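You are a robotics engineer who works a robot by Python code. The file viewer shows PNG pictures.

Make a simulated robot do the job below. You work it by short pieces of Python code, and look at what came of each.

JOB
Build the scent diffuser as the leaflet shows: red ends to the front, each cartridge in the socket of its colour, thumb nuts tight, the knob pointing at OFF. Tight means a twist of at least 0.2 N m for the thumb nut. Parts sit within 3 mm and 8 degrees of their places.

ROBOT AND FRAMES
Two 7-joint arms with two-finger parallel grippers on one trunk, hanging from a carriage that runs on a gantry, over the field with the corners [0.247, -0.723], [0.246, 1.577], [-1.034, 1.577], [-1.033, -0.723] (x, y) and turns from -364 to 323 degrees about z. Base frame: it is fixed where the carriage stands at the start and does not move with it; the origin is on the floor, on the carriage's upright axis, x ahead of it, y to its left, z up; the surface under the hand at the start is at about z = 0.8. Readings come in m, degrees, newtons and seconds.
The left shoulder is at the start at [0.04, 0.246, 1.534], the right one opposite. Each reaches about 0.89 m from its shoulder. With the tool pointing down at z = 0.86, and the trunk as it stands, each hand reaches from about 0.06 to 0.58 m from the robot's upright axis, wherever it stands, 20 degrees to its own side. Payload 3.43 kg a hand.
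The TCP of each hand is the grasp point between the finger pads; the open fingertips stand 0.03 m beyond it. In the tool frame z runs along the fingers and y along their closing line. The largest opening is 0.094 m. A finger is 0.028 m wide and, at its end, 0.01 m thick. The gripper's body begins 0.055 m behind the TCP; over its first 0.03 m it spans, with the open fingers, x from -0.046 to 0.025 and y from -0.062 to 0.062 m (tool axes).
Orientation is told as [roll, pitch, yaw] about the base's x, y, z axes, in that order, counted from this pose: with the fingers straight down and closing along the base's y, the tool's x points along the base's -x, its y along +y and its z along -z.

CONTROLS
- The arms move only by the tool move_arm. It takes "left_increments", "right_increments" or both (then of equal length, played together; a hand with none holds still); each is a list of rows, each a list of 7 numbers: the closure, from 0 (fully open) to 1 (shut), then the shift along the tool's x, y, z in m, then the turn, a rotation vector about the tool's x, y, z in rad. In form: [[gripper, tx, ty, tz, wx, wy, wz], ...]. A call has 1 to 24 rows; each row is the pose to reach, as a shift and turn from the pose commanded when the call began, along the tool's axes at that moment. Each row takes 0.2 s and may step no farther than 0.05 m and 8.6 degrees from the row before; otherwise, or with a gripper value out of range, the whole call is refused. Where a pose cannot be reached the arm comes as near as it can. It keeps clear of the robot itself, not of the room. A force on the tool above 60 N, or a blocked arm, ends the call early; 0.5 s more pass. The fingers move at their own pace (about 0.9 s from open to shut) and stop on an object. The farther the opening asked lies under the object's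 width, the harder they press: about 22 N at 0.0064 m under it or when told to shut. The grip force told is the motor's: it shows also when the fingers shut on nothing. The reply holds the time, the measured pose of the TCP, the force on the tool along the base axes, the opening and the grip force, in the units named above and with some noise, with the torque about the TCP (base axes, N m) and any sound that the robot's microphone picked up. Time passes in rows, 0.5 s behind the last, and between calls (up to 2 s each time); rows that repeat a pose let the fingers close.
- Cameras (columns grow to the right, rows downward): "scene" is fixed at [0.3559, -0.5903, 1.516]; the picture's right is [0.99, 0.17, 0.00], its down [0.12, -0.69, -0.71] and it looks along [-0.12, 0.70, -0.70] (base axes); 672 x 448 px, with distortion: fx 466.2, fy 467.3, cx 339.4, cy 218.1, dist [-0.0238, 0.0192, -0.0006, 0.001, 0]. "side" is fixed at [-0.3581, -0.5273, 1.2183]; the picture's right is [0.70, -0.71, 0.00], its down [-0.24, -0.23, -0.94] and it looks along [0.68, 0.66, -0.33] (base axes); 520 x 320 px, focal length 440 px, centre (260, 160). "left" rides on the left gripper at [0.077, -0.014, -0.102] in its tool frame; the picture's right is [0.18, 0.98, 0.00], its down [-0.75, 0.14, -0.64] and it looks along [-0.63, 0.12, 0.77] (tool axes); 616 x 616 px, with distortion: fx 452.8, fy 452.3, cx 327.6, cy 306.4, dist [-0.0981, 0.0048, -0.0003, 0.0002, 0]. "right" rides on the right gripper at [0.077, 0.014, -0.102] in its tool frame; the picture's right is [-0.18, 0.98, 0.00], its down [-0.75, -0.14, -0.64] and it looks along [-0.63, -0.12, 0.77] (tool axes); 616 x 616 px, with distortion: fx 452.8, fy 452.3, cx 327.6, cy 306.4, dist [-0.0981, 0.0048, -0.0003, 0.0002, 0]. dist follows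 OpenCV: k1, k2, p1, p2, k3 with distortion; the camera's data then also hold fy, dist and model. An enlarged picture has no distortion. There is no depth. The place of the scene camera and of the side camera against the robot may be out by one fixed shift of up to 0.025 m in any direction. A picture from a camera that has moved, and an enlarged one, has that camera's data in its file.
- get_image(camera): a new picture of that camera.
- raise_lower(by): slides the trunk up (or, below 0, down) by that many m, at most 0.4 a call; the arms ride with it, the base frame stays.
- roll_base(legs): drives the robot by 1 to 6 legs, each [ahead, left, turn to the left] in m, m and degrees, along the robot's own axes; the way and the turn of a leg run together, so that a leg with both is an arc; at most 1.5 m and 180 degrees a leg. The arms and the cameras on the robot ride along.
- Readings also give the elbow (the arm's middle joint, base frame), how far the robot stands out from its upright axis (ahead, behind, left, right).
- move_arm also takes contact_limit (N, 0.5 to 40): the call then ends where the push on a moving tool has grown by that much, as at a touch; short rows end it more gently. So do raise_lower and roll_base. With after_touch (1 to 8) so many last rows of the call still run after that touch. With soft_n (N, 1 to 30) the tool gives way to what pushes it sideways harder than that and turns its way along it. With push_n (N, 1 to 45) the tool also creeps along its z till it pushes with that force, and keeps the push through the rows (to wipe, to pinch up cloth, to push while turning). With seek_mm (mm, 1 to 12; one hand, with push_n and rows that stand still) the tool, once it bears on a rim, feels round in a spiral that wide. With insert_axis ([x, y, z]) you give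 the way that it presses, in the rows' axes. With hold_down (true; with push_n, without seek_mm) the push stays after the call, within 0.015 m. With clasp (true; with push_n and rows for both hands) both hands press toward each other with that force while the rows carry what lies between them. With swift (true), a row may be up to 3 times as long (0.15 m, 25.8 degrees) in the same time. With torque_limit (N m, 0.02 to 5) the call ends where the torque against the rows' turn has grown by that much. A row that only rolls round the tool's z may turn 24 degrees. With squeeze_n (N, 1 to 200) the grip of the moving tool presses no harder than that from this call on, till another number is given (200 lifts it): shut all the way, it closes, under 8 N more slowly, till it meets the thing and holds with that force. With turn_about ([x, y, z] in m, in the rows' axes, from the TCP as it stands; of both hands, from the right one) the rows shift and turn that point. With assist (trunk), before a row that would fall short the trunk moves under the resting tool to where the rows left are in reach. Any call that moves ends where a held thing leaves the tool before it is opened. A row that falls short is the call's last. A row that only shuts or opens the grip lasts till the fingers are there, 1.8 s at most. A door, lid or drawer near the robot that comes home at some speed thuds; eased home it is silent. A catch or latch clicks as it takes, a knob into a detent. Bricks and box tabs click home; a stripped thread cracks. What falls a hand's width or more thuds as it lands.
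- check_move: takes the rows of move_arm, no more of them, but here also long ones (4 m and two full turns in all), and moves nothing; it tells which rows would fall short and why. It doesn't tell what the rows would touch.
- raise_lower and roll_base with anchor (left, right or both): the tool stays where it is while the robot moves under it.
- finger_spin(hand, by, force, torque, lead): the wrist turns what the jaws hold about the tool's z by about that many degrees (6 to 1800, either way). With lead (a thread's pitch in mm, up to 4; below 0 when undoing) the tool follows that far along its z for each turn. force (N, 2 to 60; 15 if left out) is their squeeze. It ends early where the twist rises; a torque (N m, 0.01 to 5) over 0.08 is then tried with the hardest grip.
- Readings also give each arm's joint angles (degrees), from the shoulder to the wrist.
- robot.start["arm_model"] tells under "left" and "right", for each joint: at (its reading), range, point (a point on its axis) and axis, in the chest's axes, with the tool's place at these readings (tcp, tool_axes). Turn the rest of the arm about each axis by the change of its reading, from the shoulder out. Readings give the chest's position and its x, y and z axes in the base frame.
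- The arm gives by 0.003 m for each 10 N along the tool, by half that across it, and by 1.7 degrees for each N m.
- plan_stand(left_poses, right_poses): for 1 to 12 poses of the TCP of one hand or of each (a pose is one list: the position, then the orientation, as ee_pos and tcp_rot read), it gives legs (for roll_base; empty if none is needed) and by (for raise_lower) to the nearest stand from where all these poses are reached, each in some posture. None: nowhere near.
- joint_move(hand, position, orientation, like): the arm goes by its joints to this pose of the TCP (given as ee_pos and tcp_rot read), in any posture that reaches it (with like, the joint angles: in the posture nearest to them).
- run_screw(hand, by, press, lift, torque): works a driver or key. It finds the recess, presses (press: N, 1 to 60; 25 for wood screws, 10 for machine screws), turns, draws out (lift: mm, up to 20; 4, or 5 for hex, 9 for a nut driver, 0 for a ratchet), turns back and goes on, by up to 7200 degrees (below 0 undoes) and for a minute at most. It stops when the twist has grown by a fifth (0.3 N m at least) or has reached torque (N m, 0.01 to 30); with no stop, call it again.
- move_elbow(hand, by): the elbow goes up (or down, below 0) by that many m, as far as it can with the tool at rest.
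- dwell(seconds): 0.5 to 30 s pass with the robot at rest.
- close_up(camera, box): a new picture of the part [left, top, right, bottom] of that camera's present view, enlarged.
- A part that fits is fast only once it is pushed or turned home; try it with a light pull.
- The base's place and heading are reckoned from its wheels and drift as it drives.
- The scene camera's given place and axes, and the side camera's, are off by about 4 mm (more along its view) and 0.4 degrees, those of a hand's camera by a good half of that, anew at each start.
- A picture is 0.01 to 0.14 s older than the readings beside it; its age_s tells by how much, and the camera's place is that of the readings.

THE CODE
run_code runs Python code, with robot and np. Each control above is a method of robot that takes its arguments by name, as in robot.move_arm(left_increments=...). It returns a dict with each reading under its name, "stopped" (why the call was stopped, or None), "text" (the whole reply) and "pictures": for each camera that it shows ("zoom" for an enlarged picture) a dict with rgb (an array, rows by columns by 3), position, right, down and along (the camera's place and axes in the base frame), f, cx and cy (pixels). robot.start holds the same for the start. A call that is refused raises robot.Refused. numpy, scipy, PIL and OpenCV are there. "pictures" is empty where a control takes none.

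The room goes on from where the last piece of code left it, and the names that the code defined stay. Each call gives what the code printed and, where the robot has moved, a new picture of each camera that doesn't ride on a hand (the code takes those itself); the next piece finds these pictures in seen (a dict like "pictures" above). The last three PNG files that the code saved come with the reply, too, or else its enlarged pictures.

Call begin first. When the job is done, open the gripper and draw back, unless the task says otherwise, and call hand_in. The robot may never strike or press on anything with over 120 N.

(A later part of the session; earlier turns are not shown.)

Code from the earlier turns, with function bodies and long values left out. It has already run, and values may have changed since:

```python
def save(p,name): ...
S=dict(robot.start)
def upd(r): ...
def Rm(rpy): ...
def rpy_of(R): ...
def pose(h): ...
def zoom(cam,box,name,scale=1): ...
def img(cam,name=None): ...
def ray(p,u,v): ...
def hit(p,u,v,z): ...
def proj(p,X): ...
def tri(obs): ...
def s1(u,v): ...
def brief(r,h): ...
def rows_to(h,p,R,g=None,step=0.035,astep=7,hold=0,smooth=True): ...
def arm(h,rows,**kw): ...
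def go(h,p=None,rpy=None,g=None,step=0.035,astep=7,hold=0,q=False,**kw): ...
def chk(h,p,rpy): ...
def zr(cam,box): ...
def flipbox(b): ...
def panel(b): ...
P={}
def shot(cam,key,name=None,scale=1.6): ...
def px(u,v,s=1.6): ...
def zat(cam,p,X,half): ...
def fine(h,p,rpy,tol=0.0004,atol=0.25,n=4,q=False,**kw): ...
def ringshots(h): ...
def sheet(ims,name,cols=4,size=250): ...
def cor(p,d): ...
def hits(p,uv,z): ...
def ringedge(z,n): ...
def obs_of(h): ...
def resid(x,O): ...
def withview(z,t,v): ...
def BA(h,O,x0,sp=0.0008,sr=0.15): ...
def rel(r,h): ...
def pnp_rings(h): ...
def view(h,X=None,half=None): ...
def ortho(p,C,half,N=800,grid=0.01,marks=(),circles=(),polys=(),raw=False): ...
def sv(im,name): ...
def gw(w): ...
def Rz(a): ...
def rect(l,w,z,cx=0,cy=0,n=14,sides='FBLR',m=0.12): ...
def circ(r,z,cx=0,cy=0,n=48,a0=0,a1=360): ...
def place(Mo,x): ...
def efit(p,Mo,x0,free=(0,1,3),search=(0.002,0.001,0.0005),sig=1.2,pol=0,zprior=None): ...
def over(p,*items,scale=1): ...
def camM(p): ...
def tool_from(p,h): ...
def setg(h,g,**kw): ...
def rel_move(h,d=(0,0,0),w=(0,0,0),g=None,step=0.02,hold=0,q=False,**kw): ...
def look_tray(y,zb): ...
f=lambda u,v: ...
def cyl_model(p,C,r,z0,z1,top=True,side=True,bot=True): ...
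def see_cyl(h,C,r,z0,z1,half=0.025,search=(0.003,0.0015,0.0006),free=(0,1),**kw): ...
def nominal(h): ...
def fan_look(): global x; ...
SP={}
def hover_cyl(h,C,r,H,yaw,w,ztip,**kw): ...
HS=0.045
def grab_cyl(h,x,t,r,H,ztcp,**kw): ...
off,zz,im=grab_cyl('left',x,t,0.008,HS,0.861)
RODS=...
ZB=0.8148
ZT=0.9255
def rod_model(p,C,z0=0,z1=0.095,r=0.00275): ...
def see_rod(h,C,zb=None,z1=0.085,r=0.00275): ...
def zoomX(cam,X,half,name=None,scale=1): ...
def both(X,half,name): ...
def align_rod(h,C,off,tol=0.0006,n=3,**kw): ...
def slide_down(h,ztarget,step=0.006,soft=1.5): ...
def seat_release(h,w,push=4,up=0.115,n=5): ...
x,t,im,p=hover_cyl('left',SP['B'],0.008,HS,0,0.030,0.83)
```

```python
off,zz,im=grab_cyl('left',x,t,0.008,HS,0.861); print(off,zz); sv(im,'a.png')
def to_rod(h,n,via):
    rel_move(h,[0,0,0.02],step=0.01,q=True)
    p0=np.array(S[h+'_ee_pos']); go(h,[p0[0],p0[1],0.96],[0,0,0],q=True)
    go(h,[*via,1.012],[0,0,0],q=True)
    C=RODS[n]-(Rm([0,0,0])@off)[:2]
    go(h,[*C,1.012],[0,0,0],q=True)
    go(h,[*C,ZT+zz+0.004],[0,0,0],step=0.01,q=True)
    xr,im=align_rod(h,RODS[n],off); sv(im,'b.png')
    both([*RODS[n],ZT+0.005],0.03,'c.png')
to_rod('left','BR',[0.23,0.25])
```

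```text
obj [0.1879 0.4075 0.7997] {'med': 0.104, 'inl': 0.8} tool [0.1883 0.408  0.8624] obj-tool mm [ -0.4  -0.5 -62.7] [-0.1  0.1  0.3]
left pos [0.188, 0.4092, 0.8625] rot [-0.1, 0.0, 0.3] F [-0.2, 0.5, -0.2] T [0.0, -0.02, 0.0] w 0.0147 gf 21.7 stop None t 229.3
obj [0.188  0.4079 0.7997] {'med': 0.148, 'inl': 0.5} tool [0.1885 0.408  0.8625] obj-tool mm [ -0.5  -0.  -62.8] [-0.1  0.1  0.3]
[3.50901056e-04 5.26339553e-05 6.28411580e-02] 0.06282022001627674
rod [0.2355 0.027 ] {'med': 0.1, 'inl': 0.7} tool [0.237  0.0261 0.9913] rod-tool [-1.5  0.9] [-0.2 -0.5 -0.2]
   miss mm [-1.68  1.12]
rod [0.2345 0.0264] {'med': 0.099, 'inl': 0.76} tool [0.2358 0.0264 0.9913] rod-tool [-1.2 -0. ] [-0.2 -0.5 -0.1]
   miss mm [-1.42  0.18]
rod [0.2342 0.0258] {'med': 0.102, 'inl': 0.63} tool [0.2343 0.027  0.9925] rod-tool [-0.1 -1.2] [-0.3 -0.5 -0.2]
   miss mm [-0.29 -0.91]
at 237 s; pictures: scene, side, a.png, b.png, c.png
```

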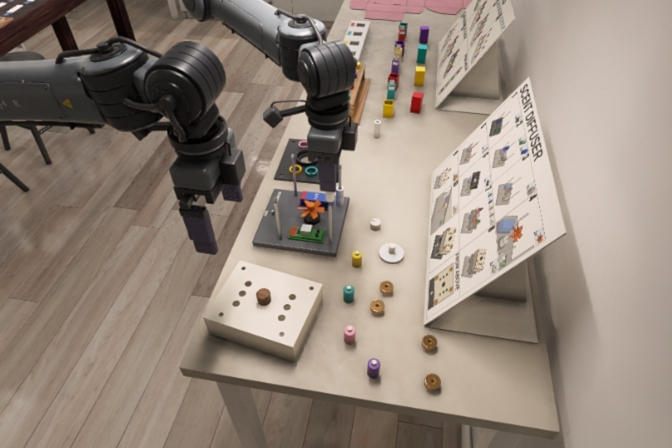

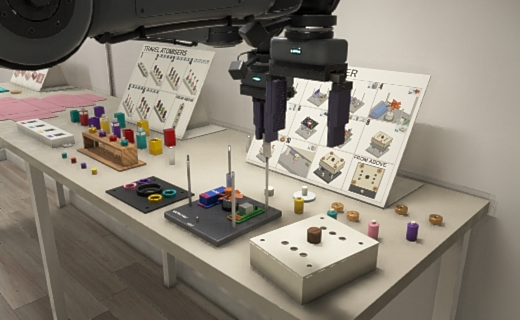

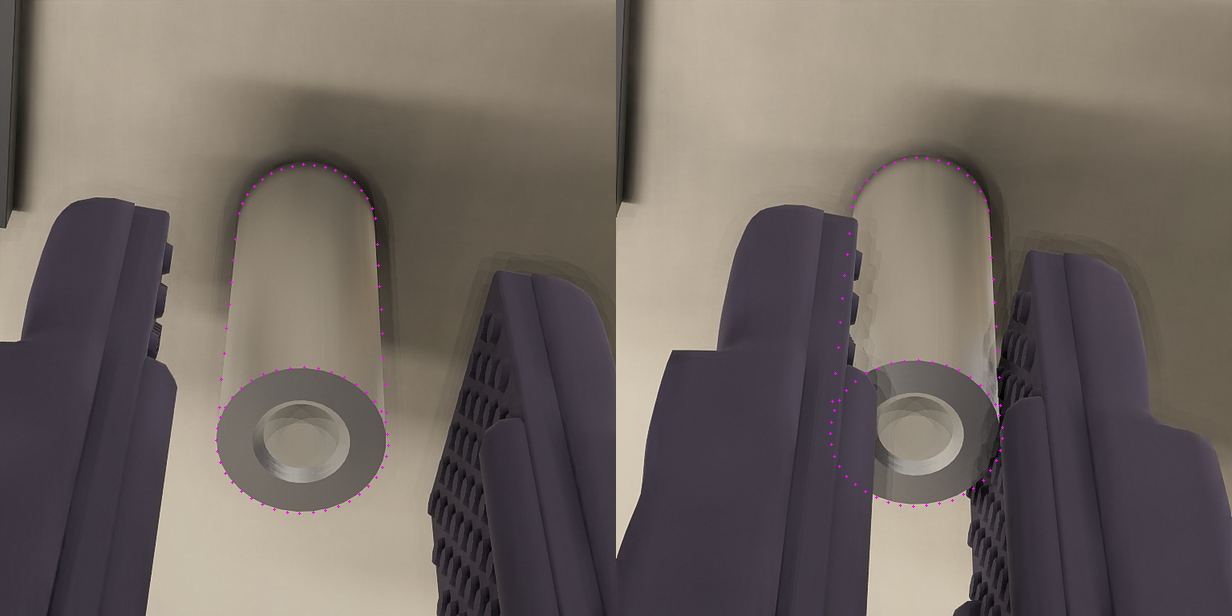

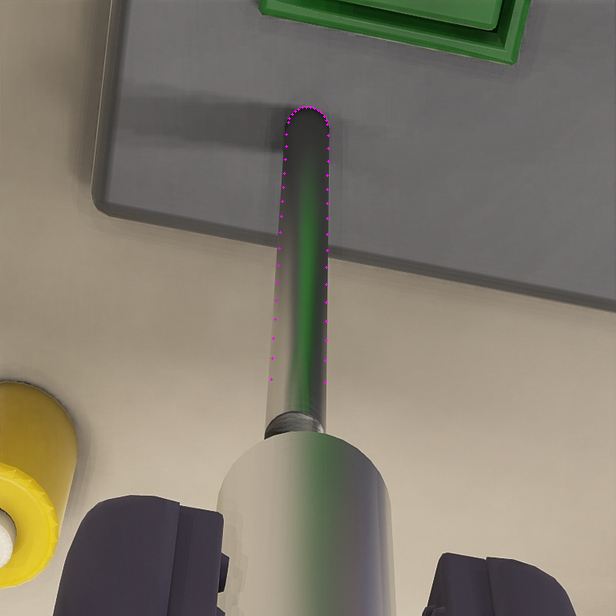

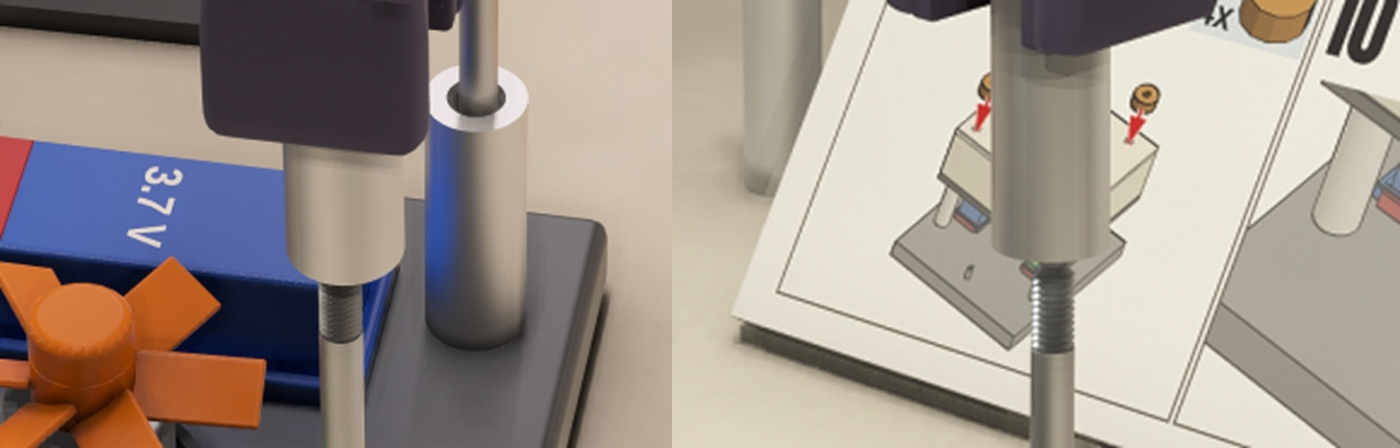

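```python
def thread_spacer(n,d=(0,0)):
    r=rel_move('left',[d[0],d[1],-0.001],q=True)
    r=rel_move('left',[0,0,-0.014],step=0.002,contact_limit=4)
    if r['stopped']:
        r=arm('left',[[1,0,0,0,0,0,0]]*5,push_n=3,soft_n=1.0); brief(r,'left')
    if S['left_ee_pos'][2]>ZT+zz-0.005: print('NOT IN'); return False
    r=slide_down('left',ZB+zz+0.003)
    if S['left_ee_pos'][2]>ZB+zz+0.006: print('NOT DOWN'); return False
    seat_release('left',0.030); return True
ok=thread_spacer('BR',(-0.0003,-0.0006))
both([*RODS['BR'],ZB+0.03],0.04,'a.png')
if ok:
    go('left',[0.27,0.33,0.99],[0,0,0],q=True)
    x,t,im,p=hover_cyl('left',SP['C']+[0.001,0,0],0.008,HS,0,0.030,0.83); sv(np.hstack([im,img('left')['rgb']]),'b.png')
```

```text
left pos [0.2345, 0.0283, 0.9759] rot [-0.4, -0.4, -0.1] F [-0.1, 0.0, -1.6] T [-0.01, -0.03, -0.02] w 0.0147 gf 21.9 stop None t 238.8
left pos [0.2348, 0.0273, 0.9407] rot [-0.4, -0.4, -0.2] F [-0.5, -0.4, -0.1] T [-0.02, 0.0, 0.01] w 0.0147 gf 21.9 stop None t 240.6
left pos [0.2365, 0.0281, 0.9051] rot [-0.4, -0.4, -0.1] F [0.5, -1.7, -1.7] T [-0.03, 0.0, -0.02] w 0.0147 gf 22.1 stop None t 242.2
left pos [0.2363, 0.028, 0.8813] rot [-0.4, -0.4, -0.2] F [0.3, -2.6, -0.3] T [-0.05, -0.01, 0.0] w 0.0147 gf 22.0 stop None t 243.6
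left pos [0.2361, 0.0266, 0.8786] rot [-0.2, -0.5, 0.0] F [1.0, -0.1, 2.3] T [0.04, -0.06, 0.01] w 0.0147 gf 21.9 stop None t 245.0
left pos [0.2353, 0.0267, 0.9936] rot [-0.3, -0.3, -0.2] F [0.5, 0.0, 0.5] T [0.01, -0.05, 0.01] w 0.0297 gf 0.1 stop None t 248.6
obj [0.2834 0.4227 0.7997] {'med': 0.081, 'inl': 0.74} tool [0.2846 0.4238 0.8859] obj-tool mm [ -1.2  -1.2 -86.2] [-0.1 -0.1  0.1]
at 253 s; pictures: scene, side, a.png, b.png
```

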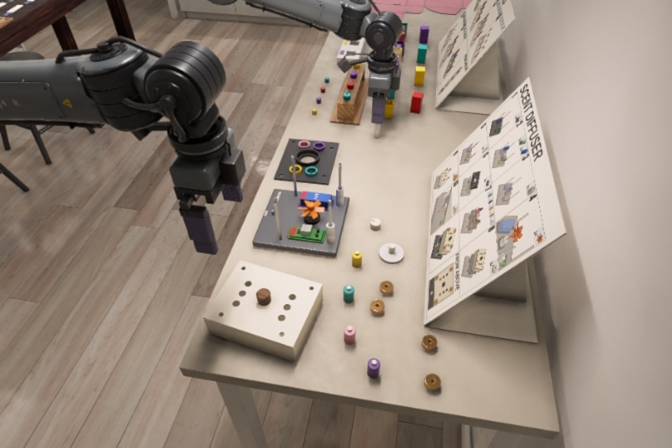

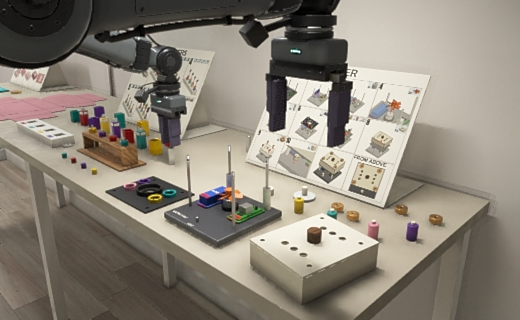

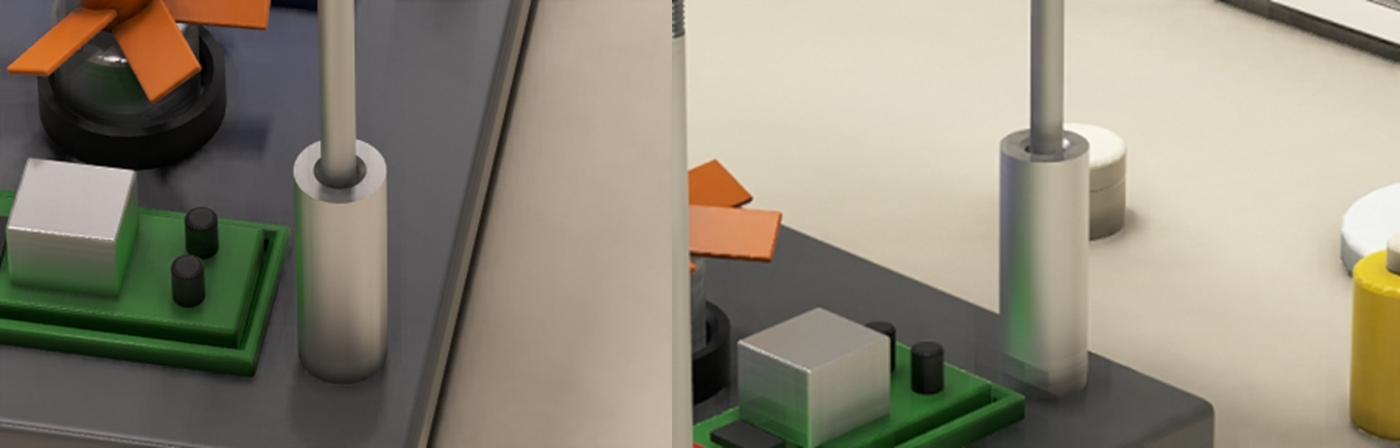

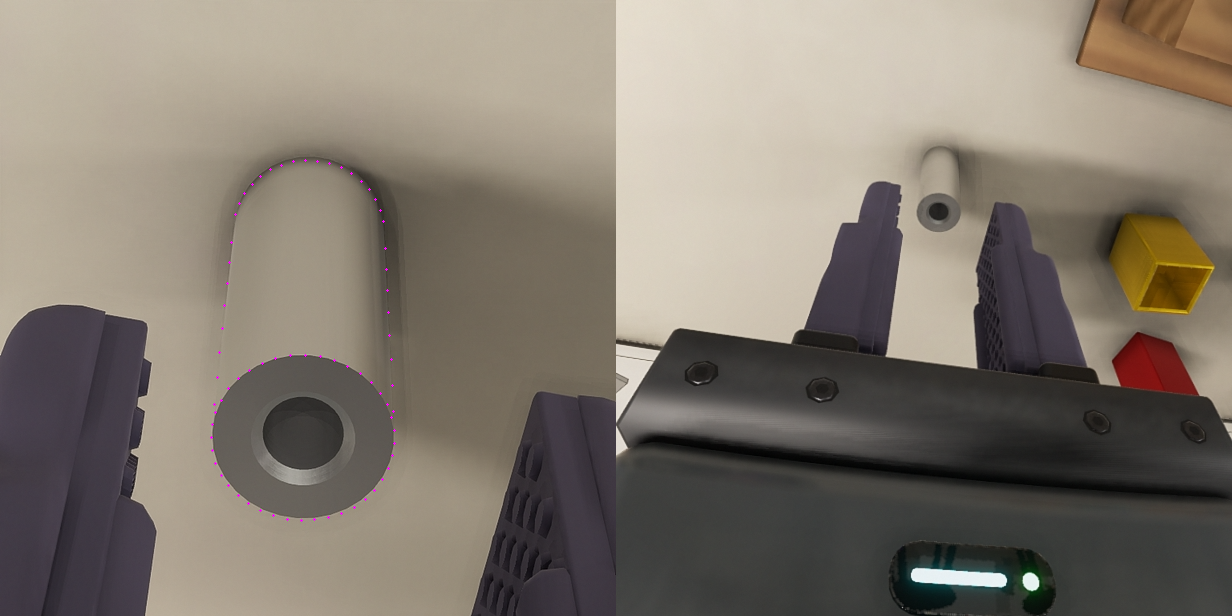

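```python
ZT=0.927
off,zz,im=grab_cyl('left',x,t,0.008,HS,0.861); print(off,zz); sv(im,'a.png')
to_rod('left','FR',[0.23,0.25])
```

```text
obj [0.2814 0.4218 0.7997] {'med': 0.058, 'inl': 0.92} tool [0.2786 0.4199 0.8618] obj-tool mm [  2.8   1.9 -62.1] [-0.1 -0.1  0.1]
left pos [0.2836, 0.4225, 0.8615] rot [-0.1, -0.1, 0.1] F [0.3, 0.3, 0.8] T [0.02, -0.01, 0.0] w 0.0149 gf 21.9 stop None t 256.6
obj [0.2822 0.4214 0.7997] {'med': 0.071, 'inl': 0.55} tool [0.283  0.4217 0.8609] obj-tool mm [ -0.8  -0.3 -61.2] [-0.  -0.1  0.1]
[ 0.00087613 -0.00021457  0.0611804 ] 0.0614906080367964
rod [0.1344 0.0154] {'med': 0.081, 'inl': 0.57} tool [0.1353 0.0154 0.9928] rod-tool [-0.9 -0.1] [-0.1  0.1  0.2]
   miss mm [0.08 0.3 ]
at 263 s; pictures: scene, side, a.png, b.png, c.png
```

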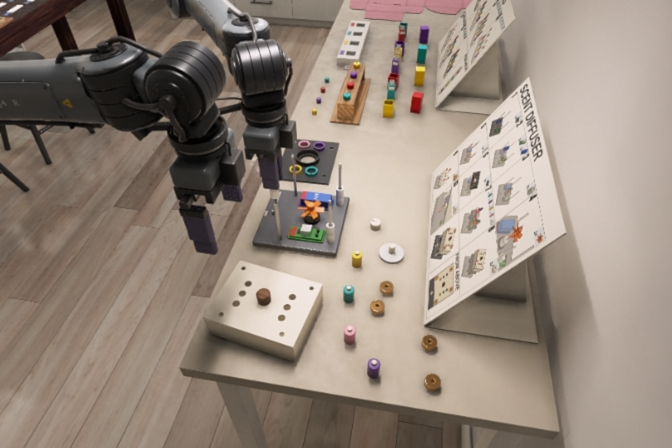

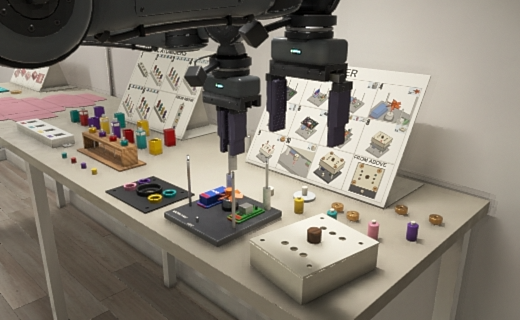

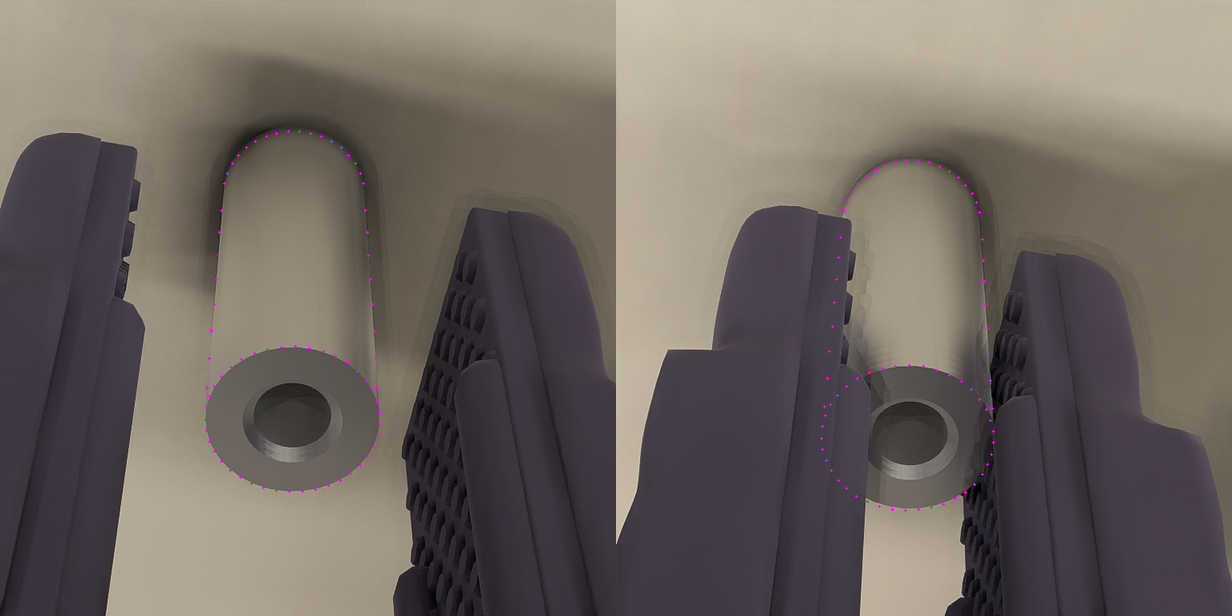

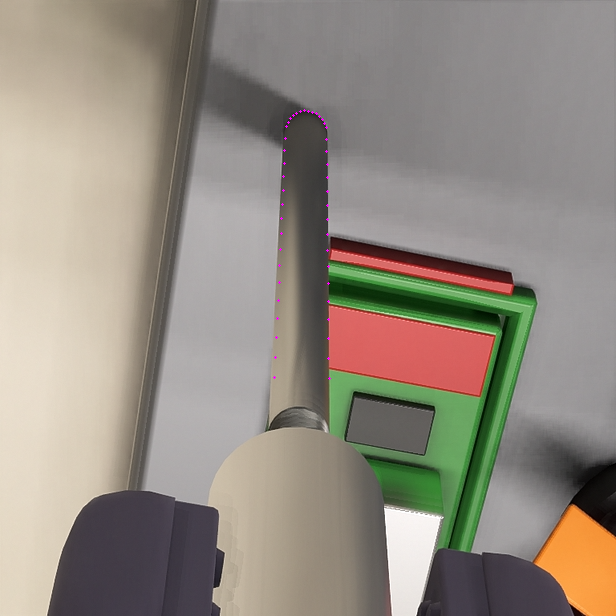

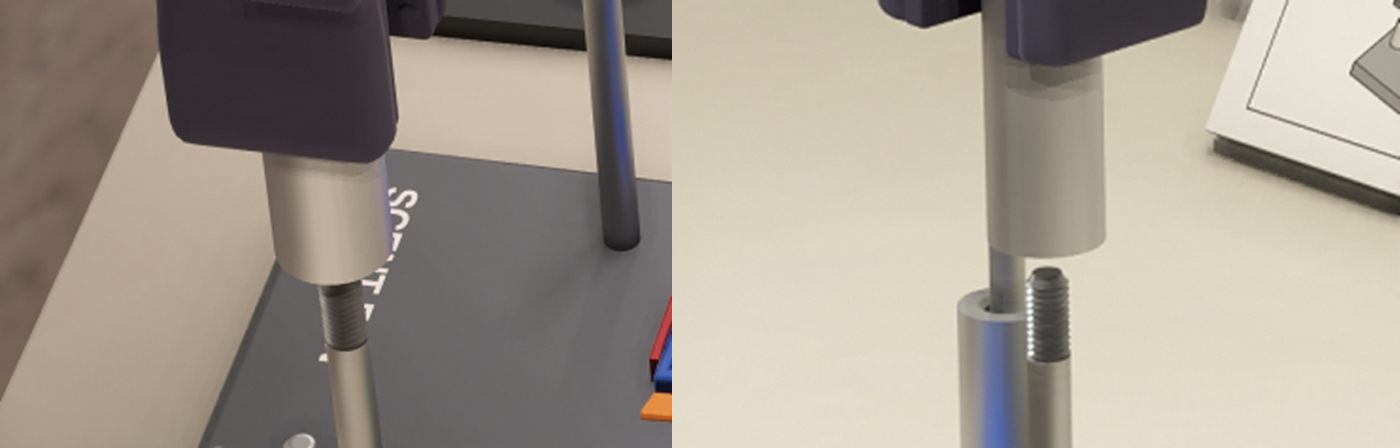

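```python
ok=thread_spacer('FR',(0.0003,0.0002))
both([*RODS['FR'],ZB+0.03],0.04,'a.png')
if ok:
    go('left',[0.25,0.25,1.0],[0,0,0],q=True)
    print(robot.plan_stand(left_poses=[[0.50,0.352,0.858,0,0,0],[0.50,0.352,0.95,0,0,0],[0.136,0.146,1.0,0,0,0],[0.136,0.146,0.877,0,0,0]]))
```

```text
left pos [0.1358, 0.0145, 0.9778] rot [0.1, 0.1, 0.2] F [-0.6, 1.4, -0.6] T [0.05, 0.08, 0.03] w 0.0149 gf 22.2 stop None t 265.2
left pos [0.138, 0.0151, 0.9435] rot [-0.1, 0.1, 0.2] F [-1.2, 1.0, 0.3] T [0.0, 0.03, 0.0] w 0.0149 gf 22.1 stop None t 267.1
left pos [0.1364, 0.0155, 0.9055] rot [0.0, 0.1, 0.2] F [-1.1, 2.4, 0.1] T [0.1, 0.03, 0.01] w 0.0149 gf 22.0 stop None t 268.7
left pos [0.1347, 0.015, 0.8798] rot [0.1, 0.1, 0.2] F [-1.1, 2.9, 1.6] T [0.08, 0.02, 0.06] w 0.0149 gf 22.5 stop None t 270.1
left pos [0.1366, 0.0156, 0.8764] rot [0.0, 0.0, 0.2] F [-1.8, 2.2, 6.4] T [0.05, 0.04, 0.0] w 0.0149 gf 22.2 stop None t 271.2
left pos [0.1347, 0.0166, 0.9902] rot [-0.3, 0.1, -0.2] F [-0.1, 0.5, 0.4] T [0.0, 0.04, -0.02] w 0.0298 gf 0.0 stop None t 274.9
{'stopped': None, 'text': 'legs: [[0.075, 0.0, 0.0], [0.0, 0.0, -30.0]]\nby: -0.1', 'legs': [[0.075, 0.0, 0.0], [0.0, 0.0, -30.0]], 'by': -0.1, 'pictures': {}}
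at 277 s; pictures: scene, side, a.png
```

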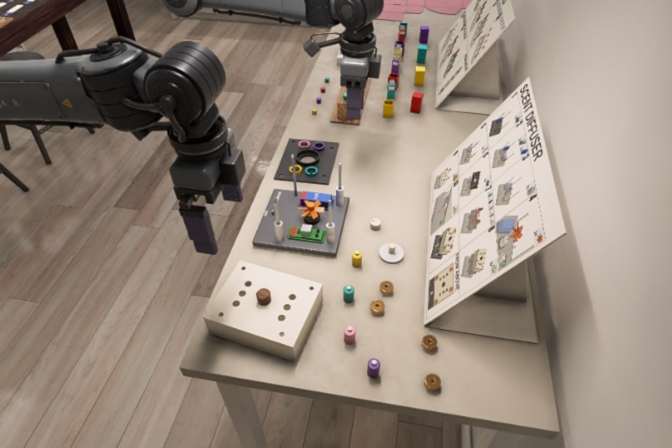

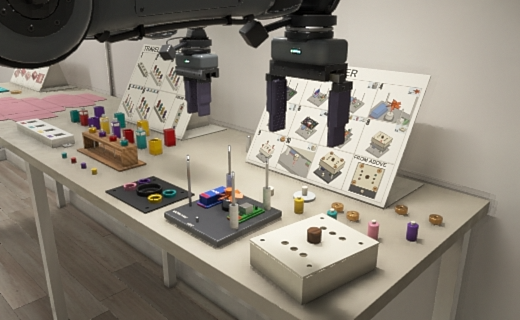

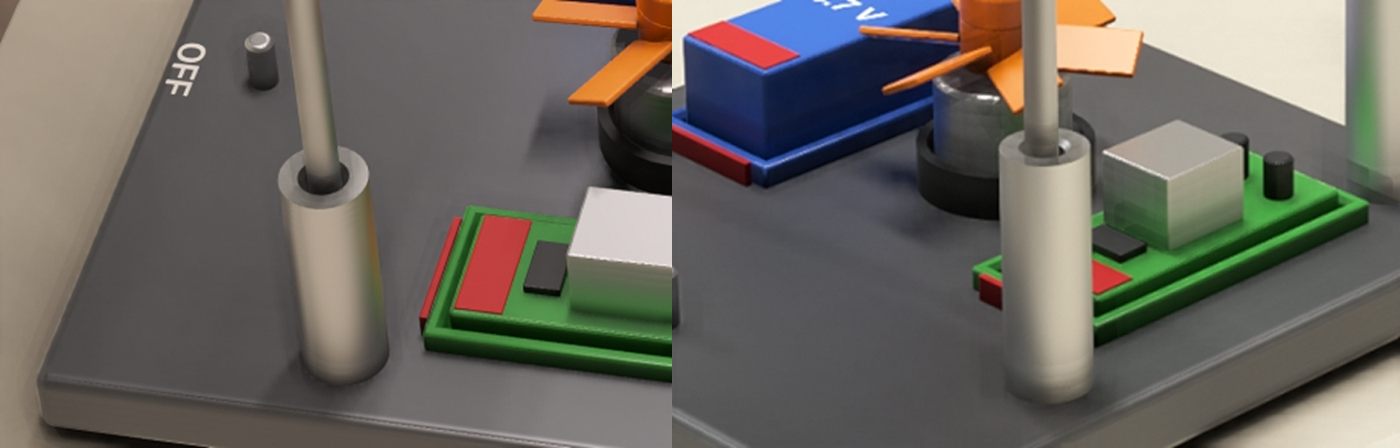

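```python
go('left',[0.27,0.352,0.98],[0,0,0],q=True)
r=upd(robot.roll_base(legs=[[0.13,0,0]])); brief(r,'left'); print(r['robot x, y, heading'],r['right_ee_pos'])
print(chk('left',[0.50,0.352,0.858],[0,0,0])['text'])
go('left',[0.44,0.355,0.95],[0,0,0],g=gw(0.03))
p=view('left'); z=view('left',[0.50,0.352,0.82],0.035); P['sD']=z
sv(np.hstack([p['rgb'],ortho(z,[0.50,0.352,0.8445],0.02,N=616,grid=0.005)]),'a.png')
sv(ortho(p,[0.46,0.33,0.803],0.08,N=616),'b.png')
```

```text
left pos [0.3982, 0.3569, 0.9822] rot [0.0, -0.2, 0.8] F [-0.1, -0.4, 0.8] T [0.0, 0.0, 0.01] w 0.0298 gf 0.1 stop None t 279.4
[-0.0205, 0.0911, 0.1] [0.246, -0.1585, 1.0606]
every row is in reach
left pos [0.4394, 0.3543, 0.9489] rot [0.0, -0.1, -0.2] F [0.2, 0.8, -0.2] T [0.01, 0.05, 0.0] w 0.0298 gf 0.0 stop None t 280.4
at 280 s; pictures: scene, side, a.png, b.png
```

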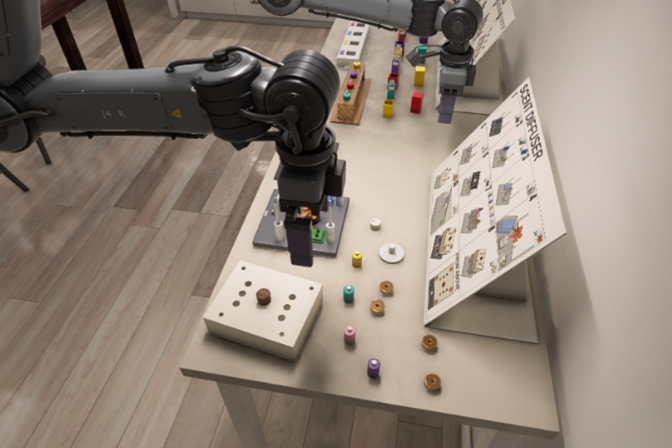

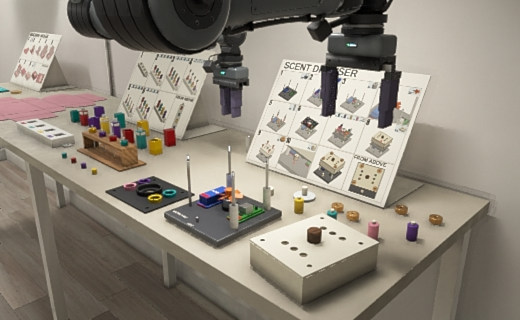

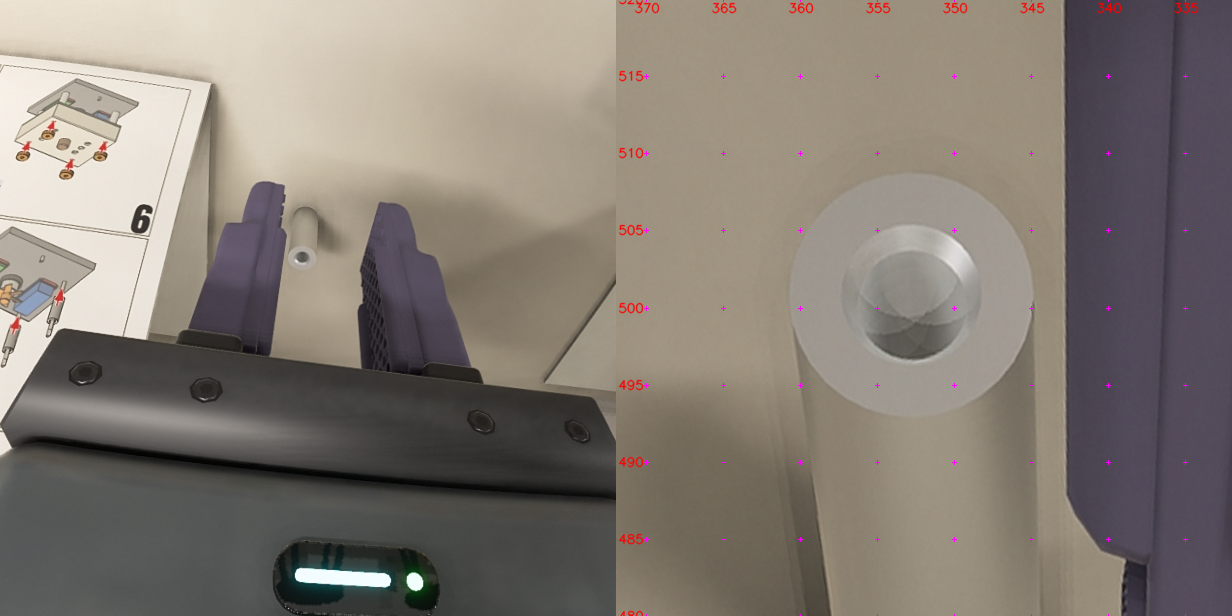

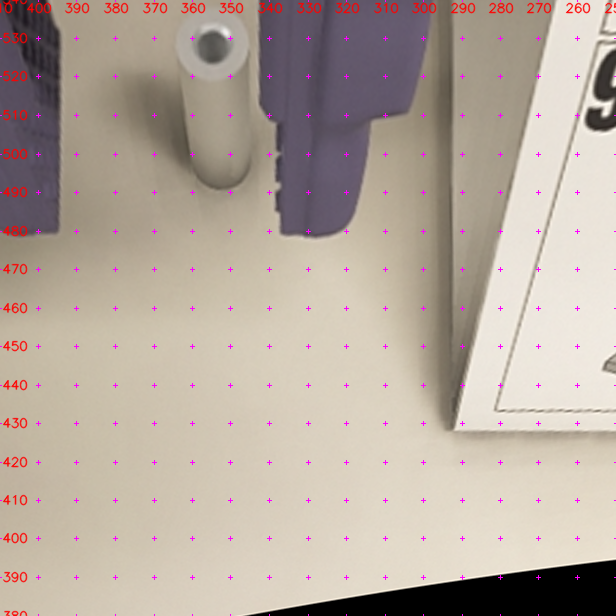

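```python
t,R=tool_from(p,'left')
for uv in[(62,328),(598,397),(2,425),(180,333),(482,370)]:
    o,d=ray(p,*uv); o=R.T@(o-t); d=R.T@d
    print(uv,'at z=-55:',np.round((o+d*(-0.055-o[2])/d[2])*1e3,1),'at x=25:',np.round((o+d*(0.025-o[0])/d[0])*1e3,1))
print(chk('left',[0.501,0.353,0.861],[0,0,-90])['text'])
```

```text
(62, 328) at z=-55: [ 26.5 -44.9 -55. ] at x=25: [ 25.  -45.8 -53.6]
(598, 397) at z=-55: [ 26.7  45.  -55. ] at x=25: [ 25.   46.9 -53.4]
(2, 425) at z=-55: [ -3.7 -63.3 -55. ] at x=25: [ 25.  -45.9 -72. ]
(180, 333) at z=-55: [ 29.1 -26.7 -55. ] at x=25: [ 25.  -27.8 -51. ]
(482, 370) at z=-55: [ 29.8  21.1 -55. ] at x=25: [ 25.   24.5 -50.2]
every row is in reach
at 280 s; pictures: scene, side
```

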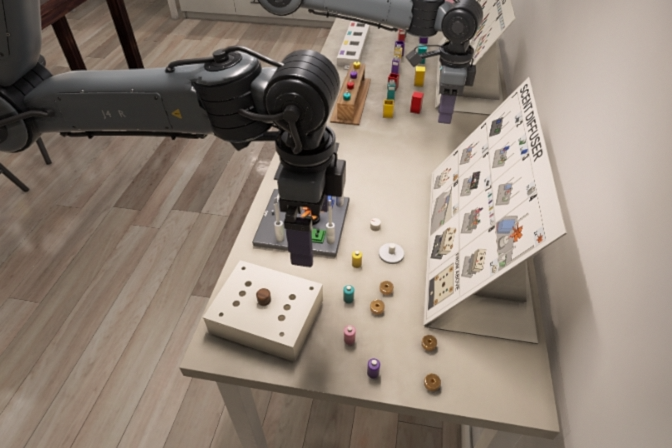

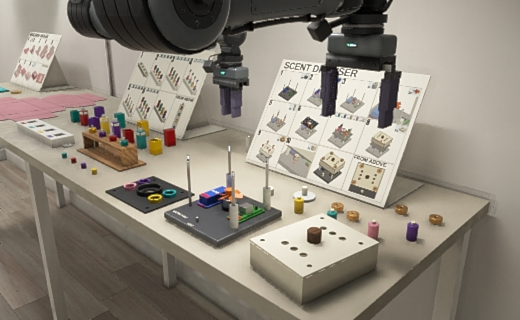

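```python
go('left',[0.445,0.356,0.90],[0,0,0],q=True)
rel_move('left',np.array([0.501,0.3535,0.888])-S['left_ee_pos'],step=0.005,contact_limit=3)
x,t,im,p=see_cyl('left',[0.501,0.3528,0.7997],0.008,0.0004,HS-0.0002,half=0.025); sv(np.hstack([im,img('left')['rgb']]),'a.png')
zoom('scene',[420,20,560,170],'b.png',1.4); zoom('side',[205,30,315,160],'c.png',1.8);
```

```text
left pos [0.5017, 0.3536, 0.8885] rot [0.0, -0.2, -0.3] F [0.2, -0.2, 0.2] T [0.01, 0.0, 0.01] w 0.0298 gf 0.2 stop None t 284.2
obj [0.5001 0.3518 0.7997] {'med': 0.092, 'inl': 0.65} tool [0.5009 0.353  0.8882] obj-tool mm [ -0.8  -1.1 -88.5] [ 0.  -0.1 -0.3]
at 284 s; pictures: scene, side, a.png, b.png, c.png
```

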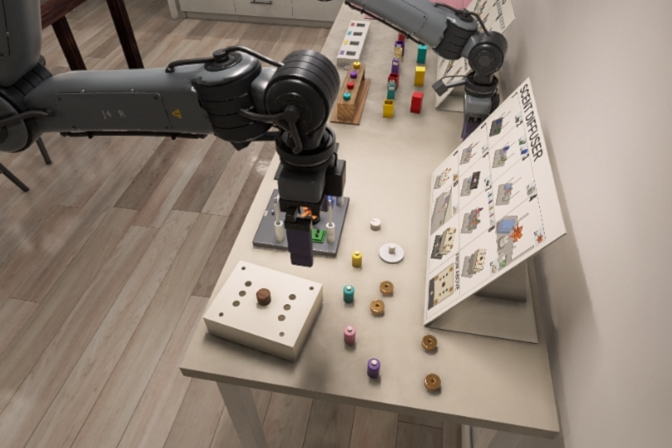

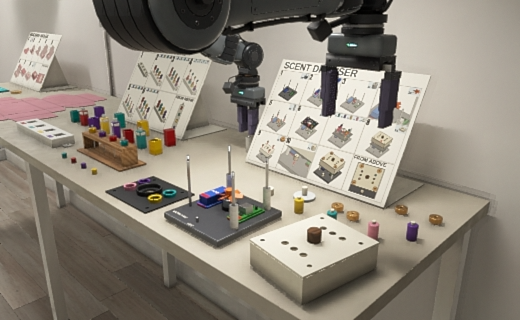

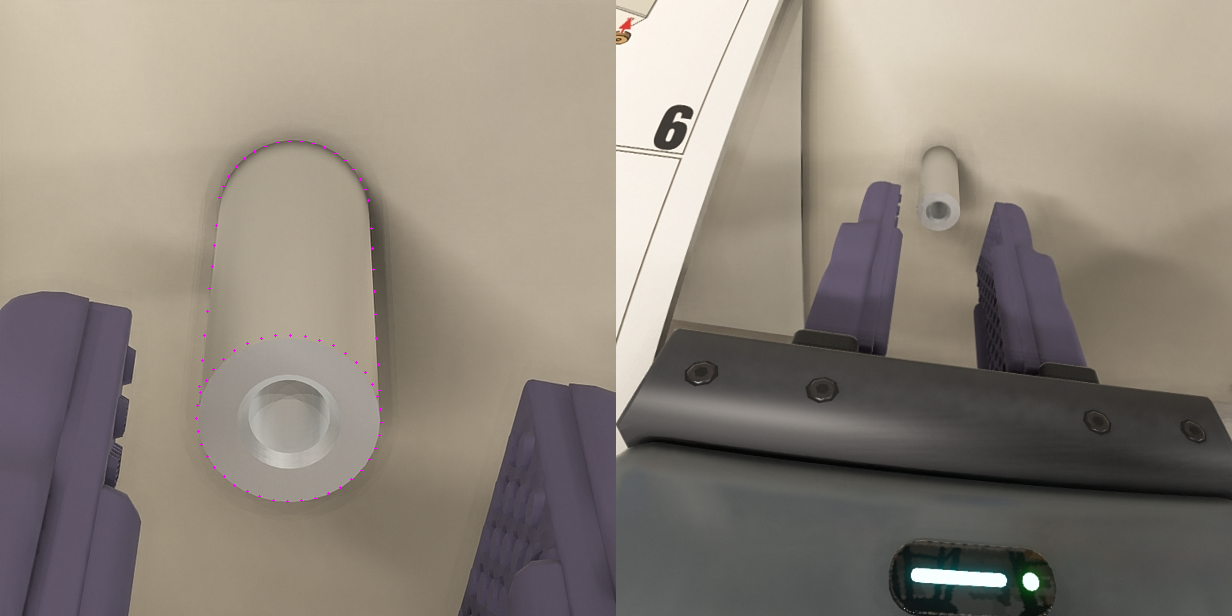

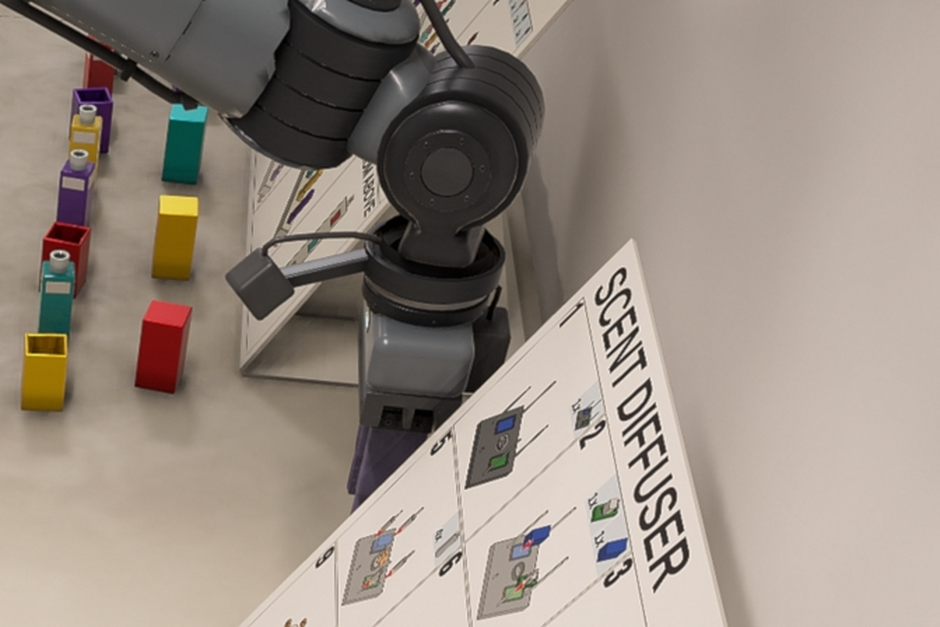

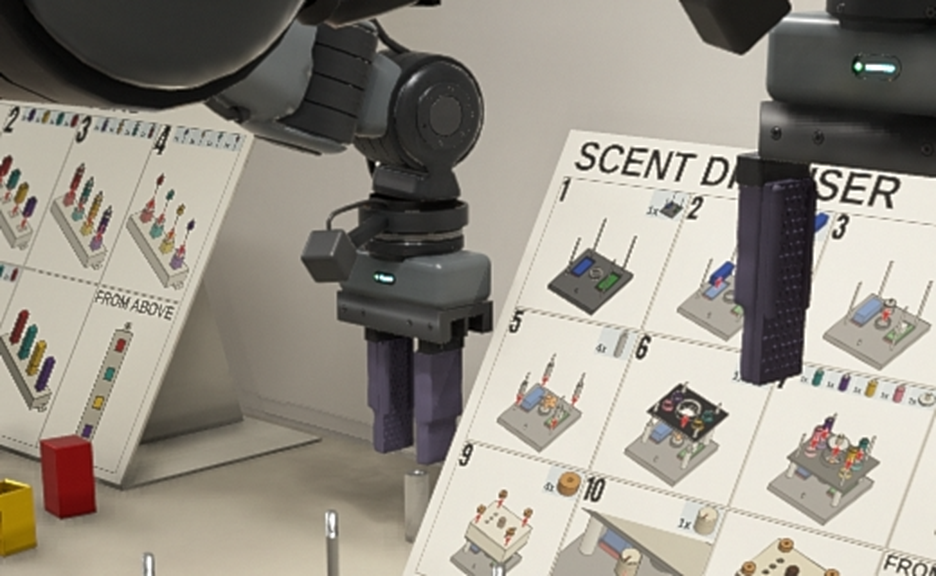

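```python
off,zz,im=grab_cyl('left',x,t,0.008,HS,0.861); print(off,zz); sv(im,'a.png')
rel_move('left',[0,0.005,0.02],step=0.005,contact_limit=5,q=True)
go('left',[0.42,0.365,0.93],[0,0,0],step=0.02,q=True)
go('left',[0.38,0.33,1.0],[0,0,0],q=True)
r=upd(robot.roll_base(legs=[[-0.12,0,0]])); brief(r,'left'); print(r['robot x, y, heading'],r['right_ee_pos'])
go('left',[0.15,0.20,1.012],[0,0,0],q=True)
go('left',[*RODS['FL'],1.012],[0,0,0],q=True)
xr,t,R,im,p=see_rod('left',RODS['FL']); sv(im,'b.png')
both([*RODS['FL'],ZT+0.01],0.03,'c.png')
```

```text
obj [0.501  0.3526 0.7997] {'med': 0.113, 'inl': 0.88} tool [0.5002 0.3511 0.8607] obj-tool mm [  0.8   1.5 -61. ] [-0.  -0.  -0.3]
left pos [0.501, 0.3521, 0.8597] rot [0.0, -0.2, -0.3] F [-0.5, -0.1, 0.4] T [0.0, -0.02, -0.03] w 0.0152 gf 21.5 stop None t 288.0
obj [0.5022 0.3521 0.7997] {'med': 0.059, 'inl': 0.66} tool [0.5018 0.3522 0.861 ] obj-tool mm [  0.5  -0.1 -61.3] [ 0.  -0.1 -0.3]
[-0.0004137  -0.00014583  0.06127814] 0.060638873877087884
left pos [0.2686, 0.3302, 1.0006] rot [0.0, -0.3, 0.0] F [0.3, 0.2, -0.6] T [-0.01, 0.01, 0.0] w 0.0151 gf 21.9 stop None t 293.6
[-0.1305, 0.084, 0.2] [0.1332, -0.1588, 1.061]
rod [0.1338 0.1459] {'med': 0.081, 'inl': 0.65} tool [0.1318 0.1444 1.0101] rod-tool [2.  1.6] [0.1 0.1 0. ]
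at 297 s; pictures: scene, side, a.png, b.png, c.png
```

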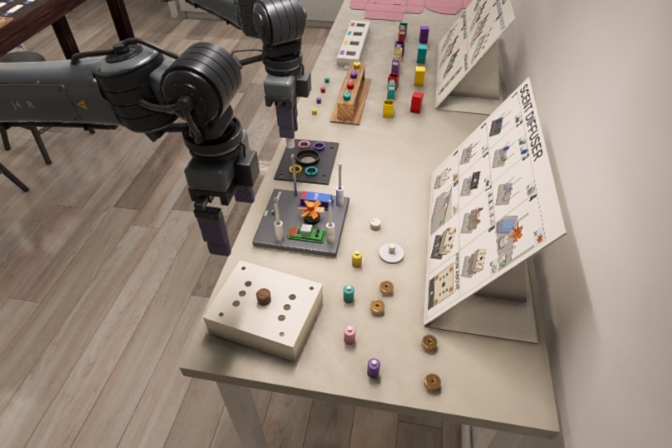

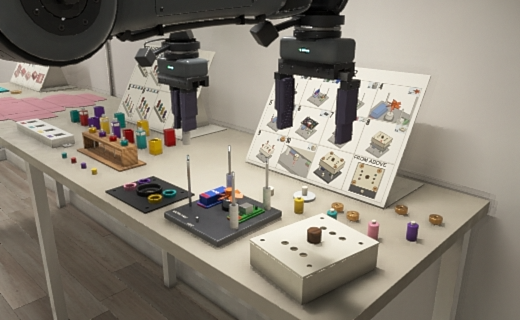

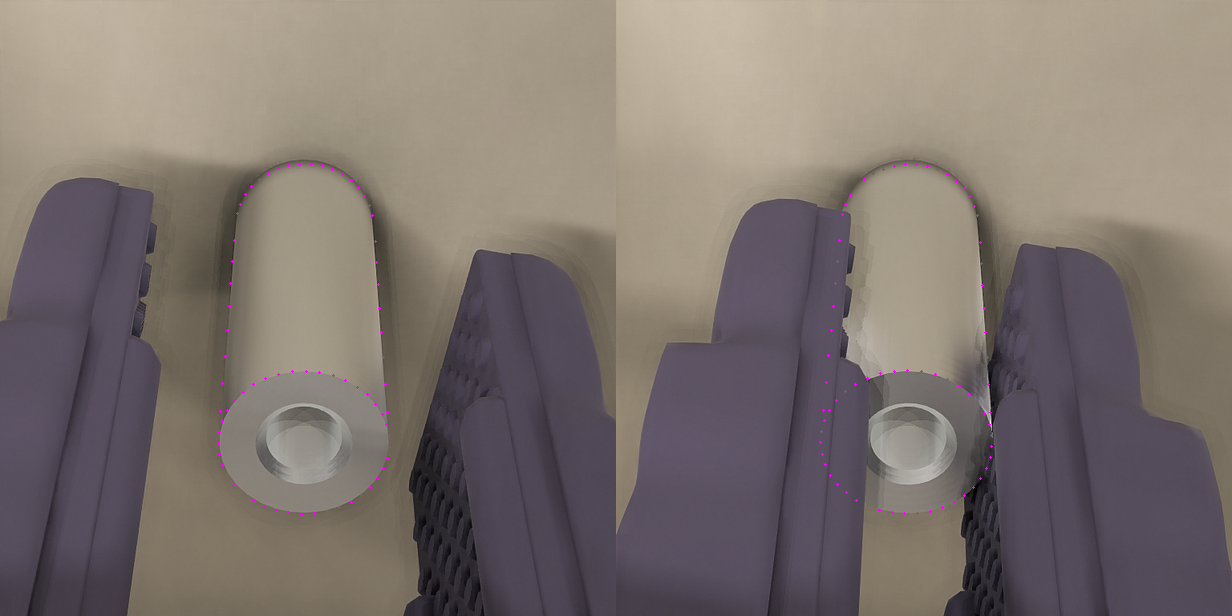

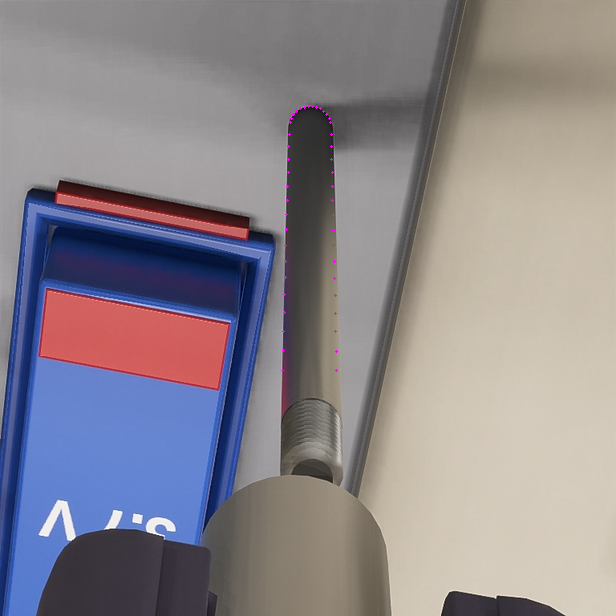

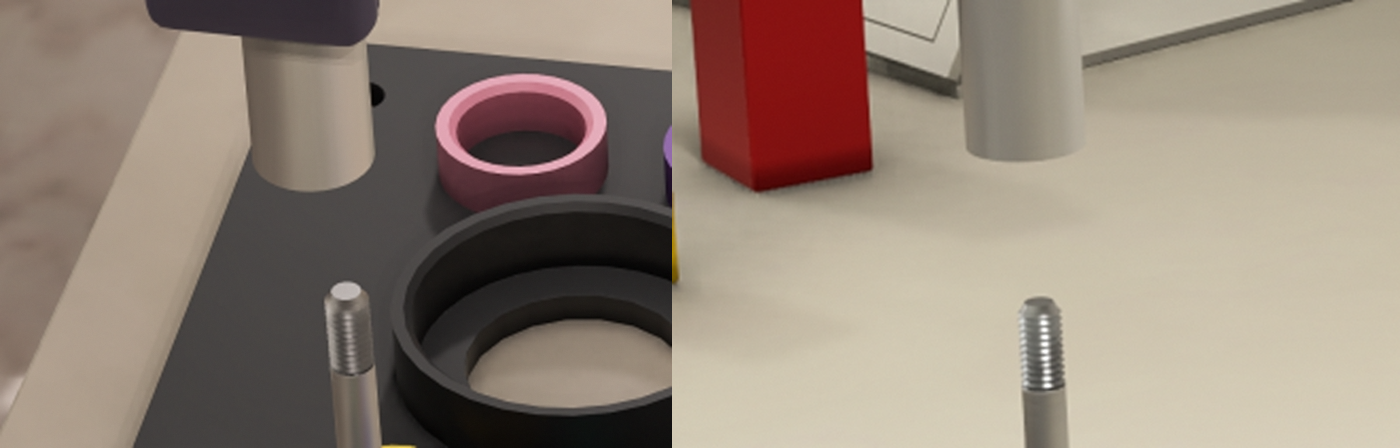

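```python
rel_move('left',[0.0016,0.0016,ZT+zz+0.004-S['left_ee_pos'][2]],step=0.008,q=True)
xr,im=align_rod('left',[0.1345,0.1459],off,n=4)
both([*RODS['FL'],ZT+0.005],0.03,'a.png')
ok=thread_spacer('FL')
both([0.186,0.08,0.86],0.10,'b.png')
```

```text
rod [0.1356 0.147 ] {'med': 0.043, 'inl': 0.54} tool [0.1359 0.1484 0.994 ] rod-tool [-0.3 -1.4] [0.1 0.  0.2]
   miss mm [-0.66 -1.43]
rod [0.1357 0.1465] {'med': 0.048, 'inl': 0.57} tool [0.1355 0.1467 0.9937] rod-tool [ 0.2 -0.2] [0.1 0.  0.1]
   miss mm [-0.24 -0.12]
left pos [0.1365, 0.1484, 0.9855] rot [0.1, 0.2, 0.1] F [-2.1, -0.4, 1.0] T [-0.02, 0.11, 0.02] w 0.0151 gf 22.8 stop stopped in row 5 (left hand): the force on the tool changed by as much as was asked; the commanded pose now lies on the row's line, as far along as the tool got t 300.1
    stopped in row 5 (left hand) the force on the tool changed by as much as was asked; the commanded pose now lies on the row's line, as far along as the tool got
left pos [0.1362, 0.1481, 0.9851] rot [0.0, 0.1, 0.1] F [-1.2, -0.6, 2.6] T [-0.1, 0.1, 0.02] w 0.0151 gf 21.9 stop None t 301.2
NOT IN
at 301 s; pictures: scene, side, a.png, b.png
```

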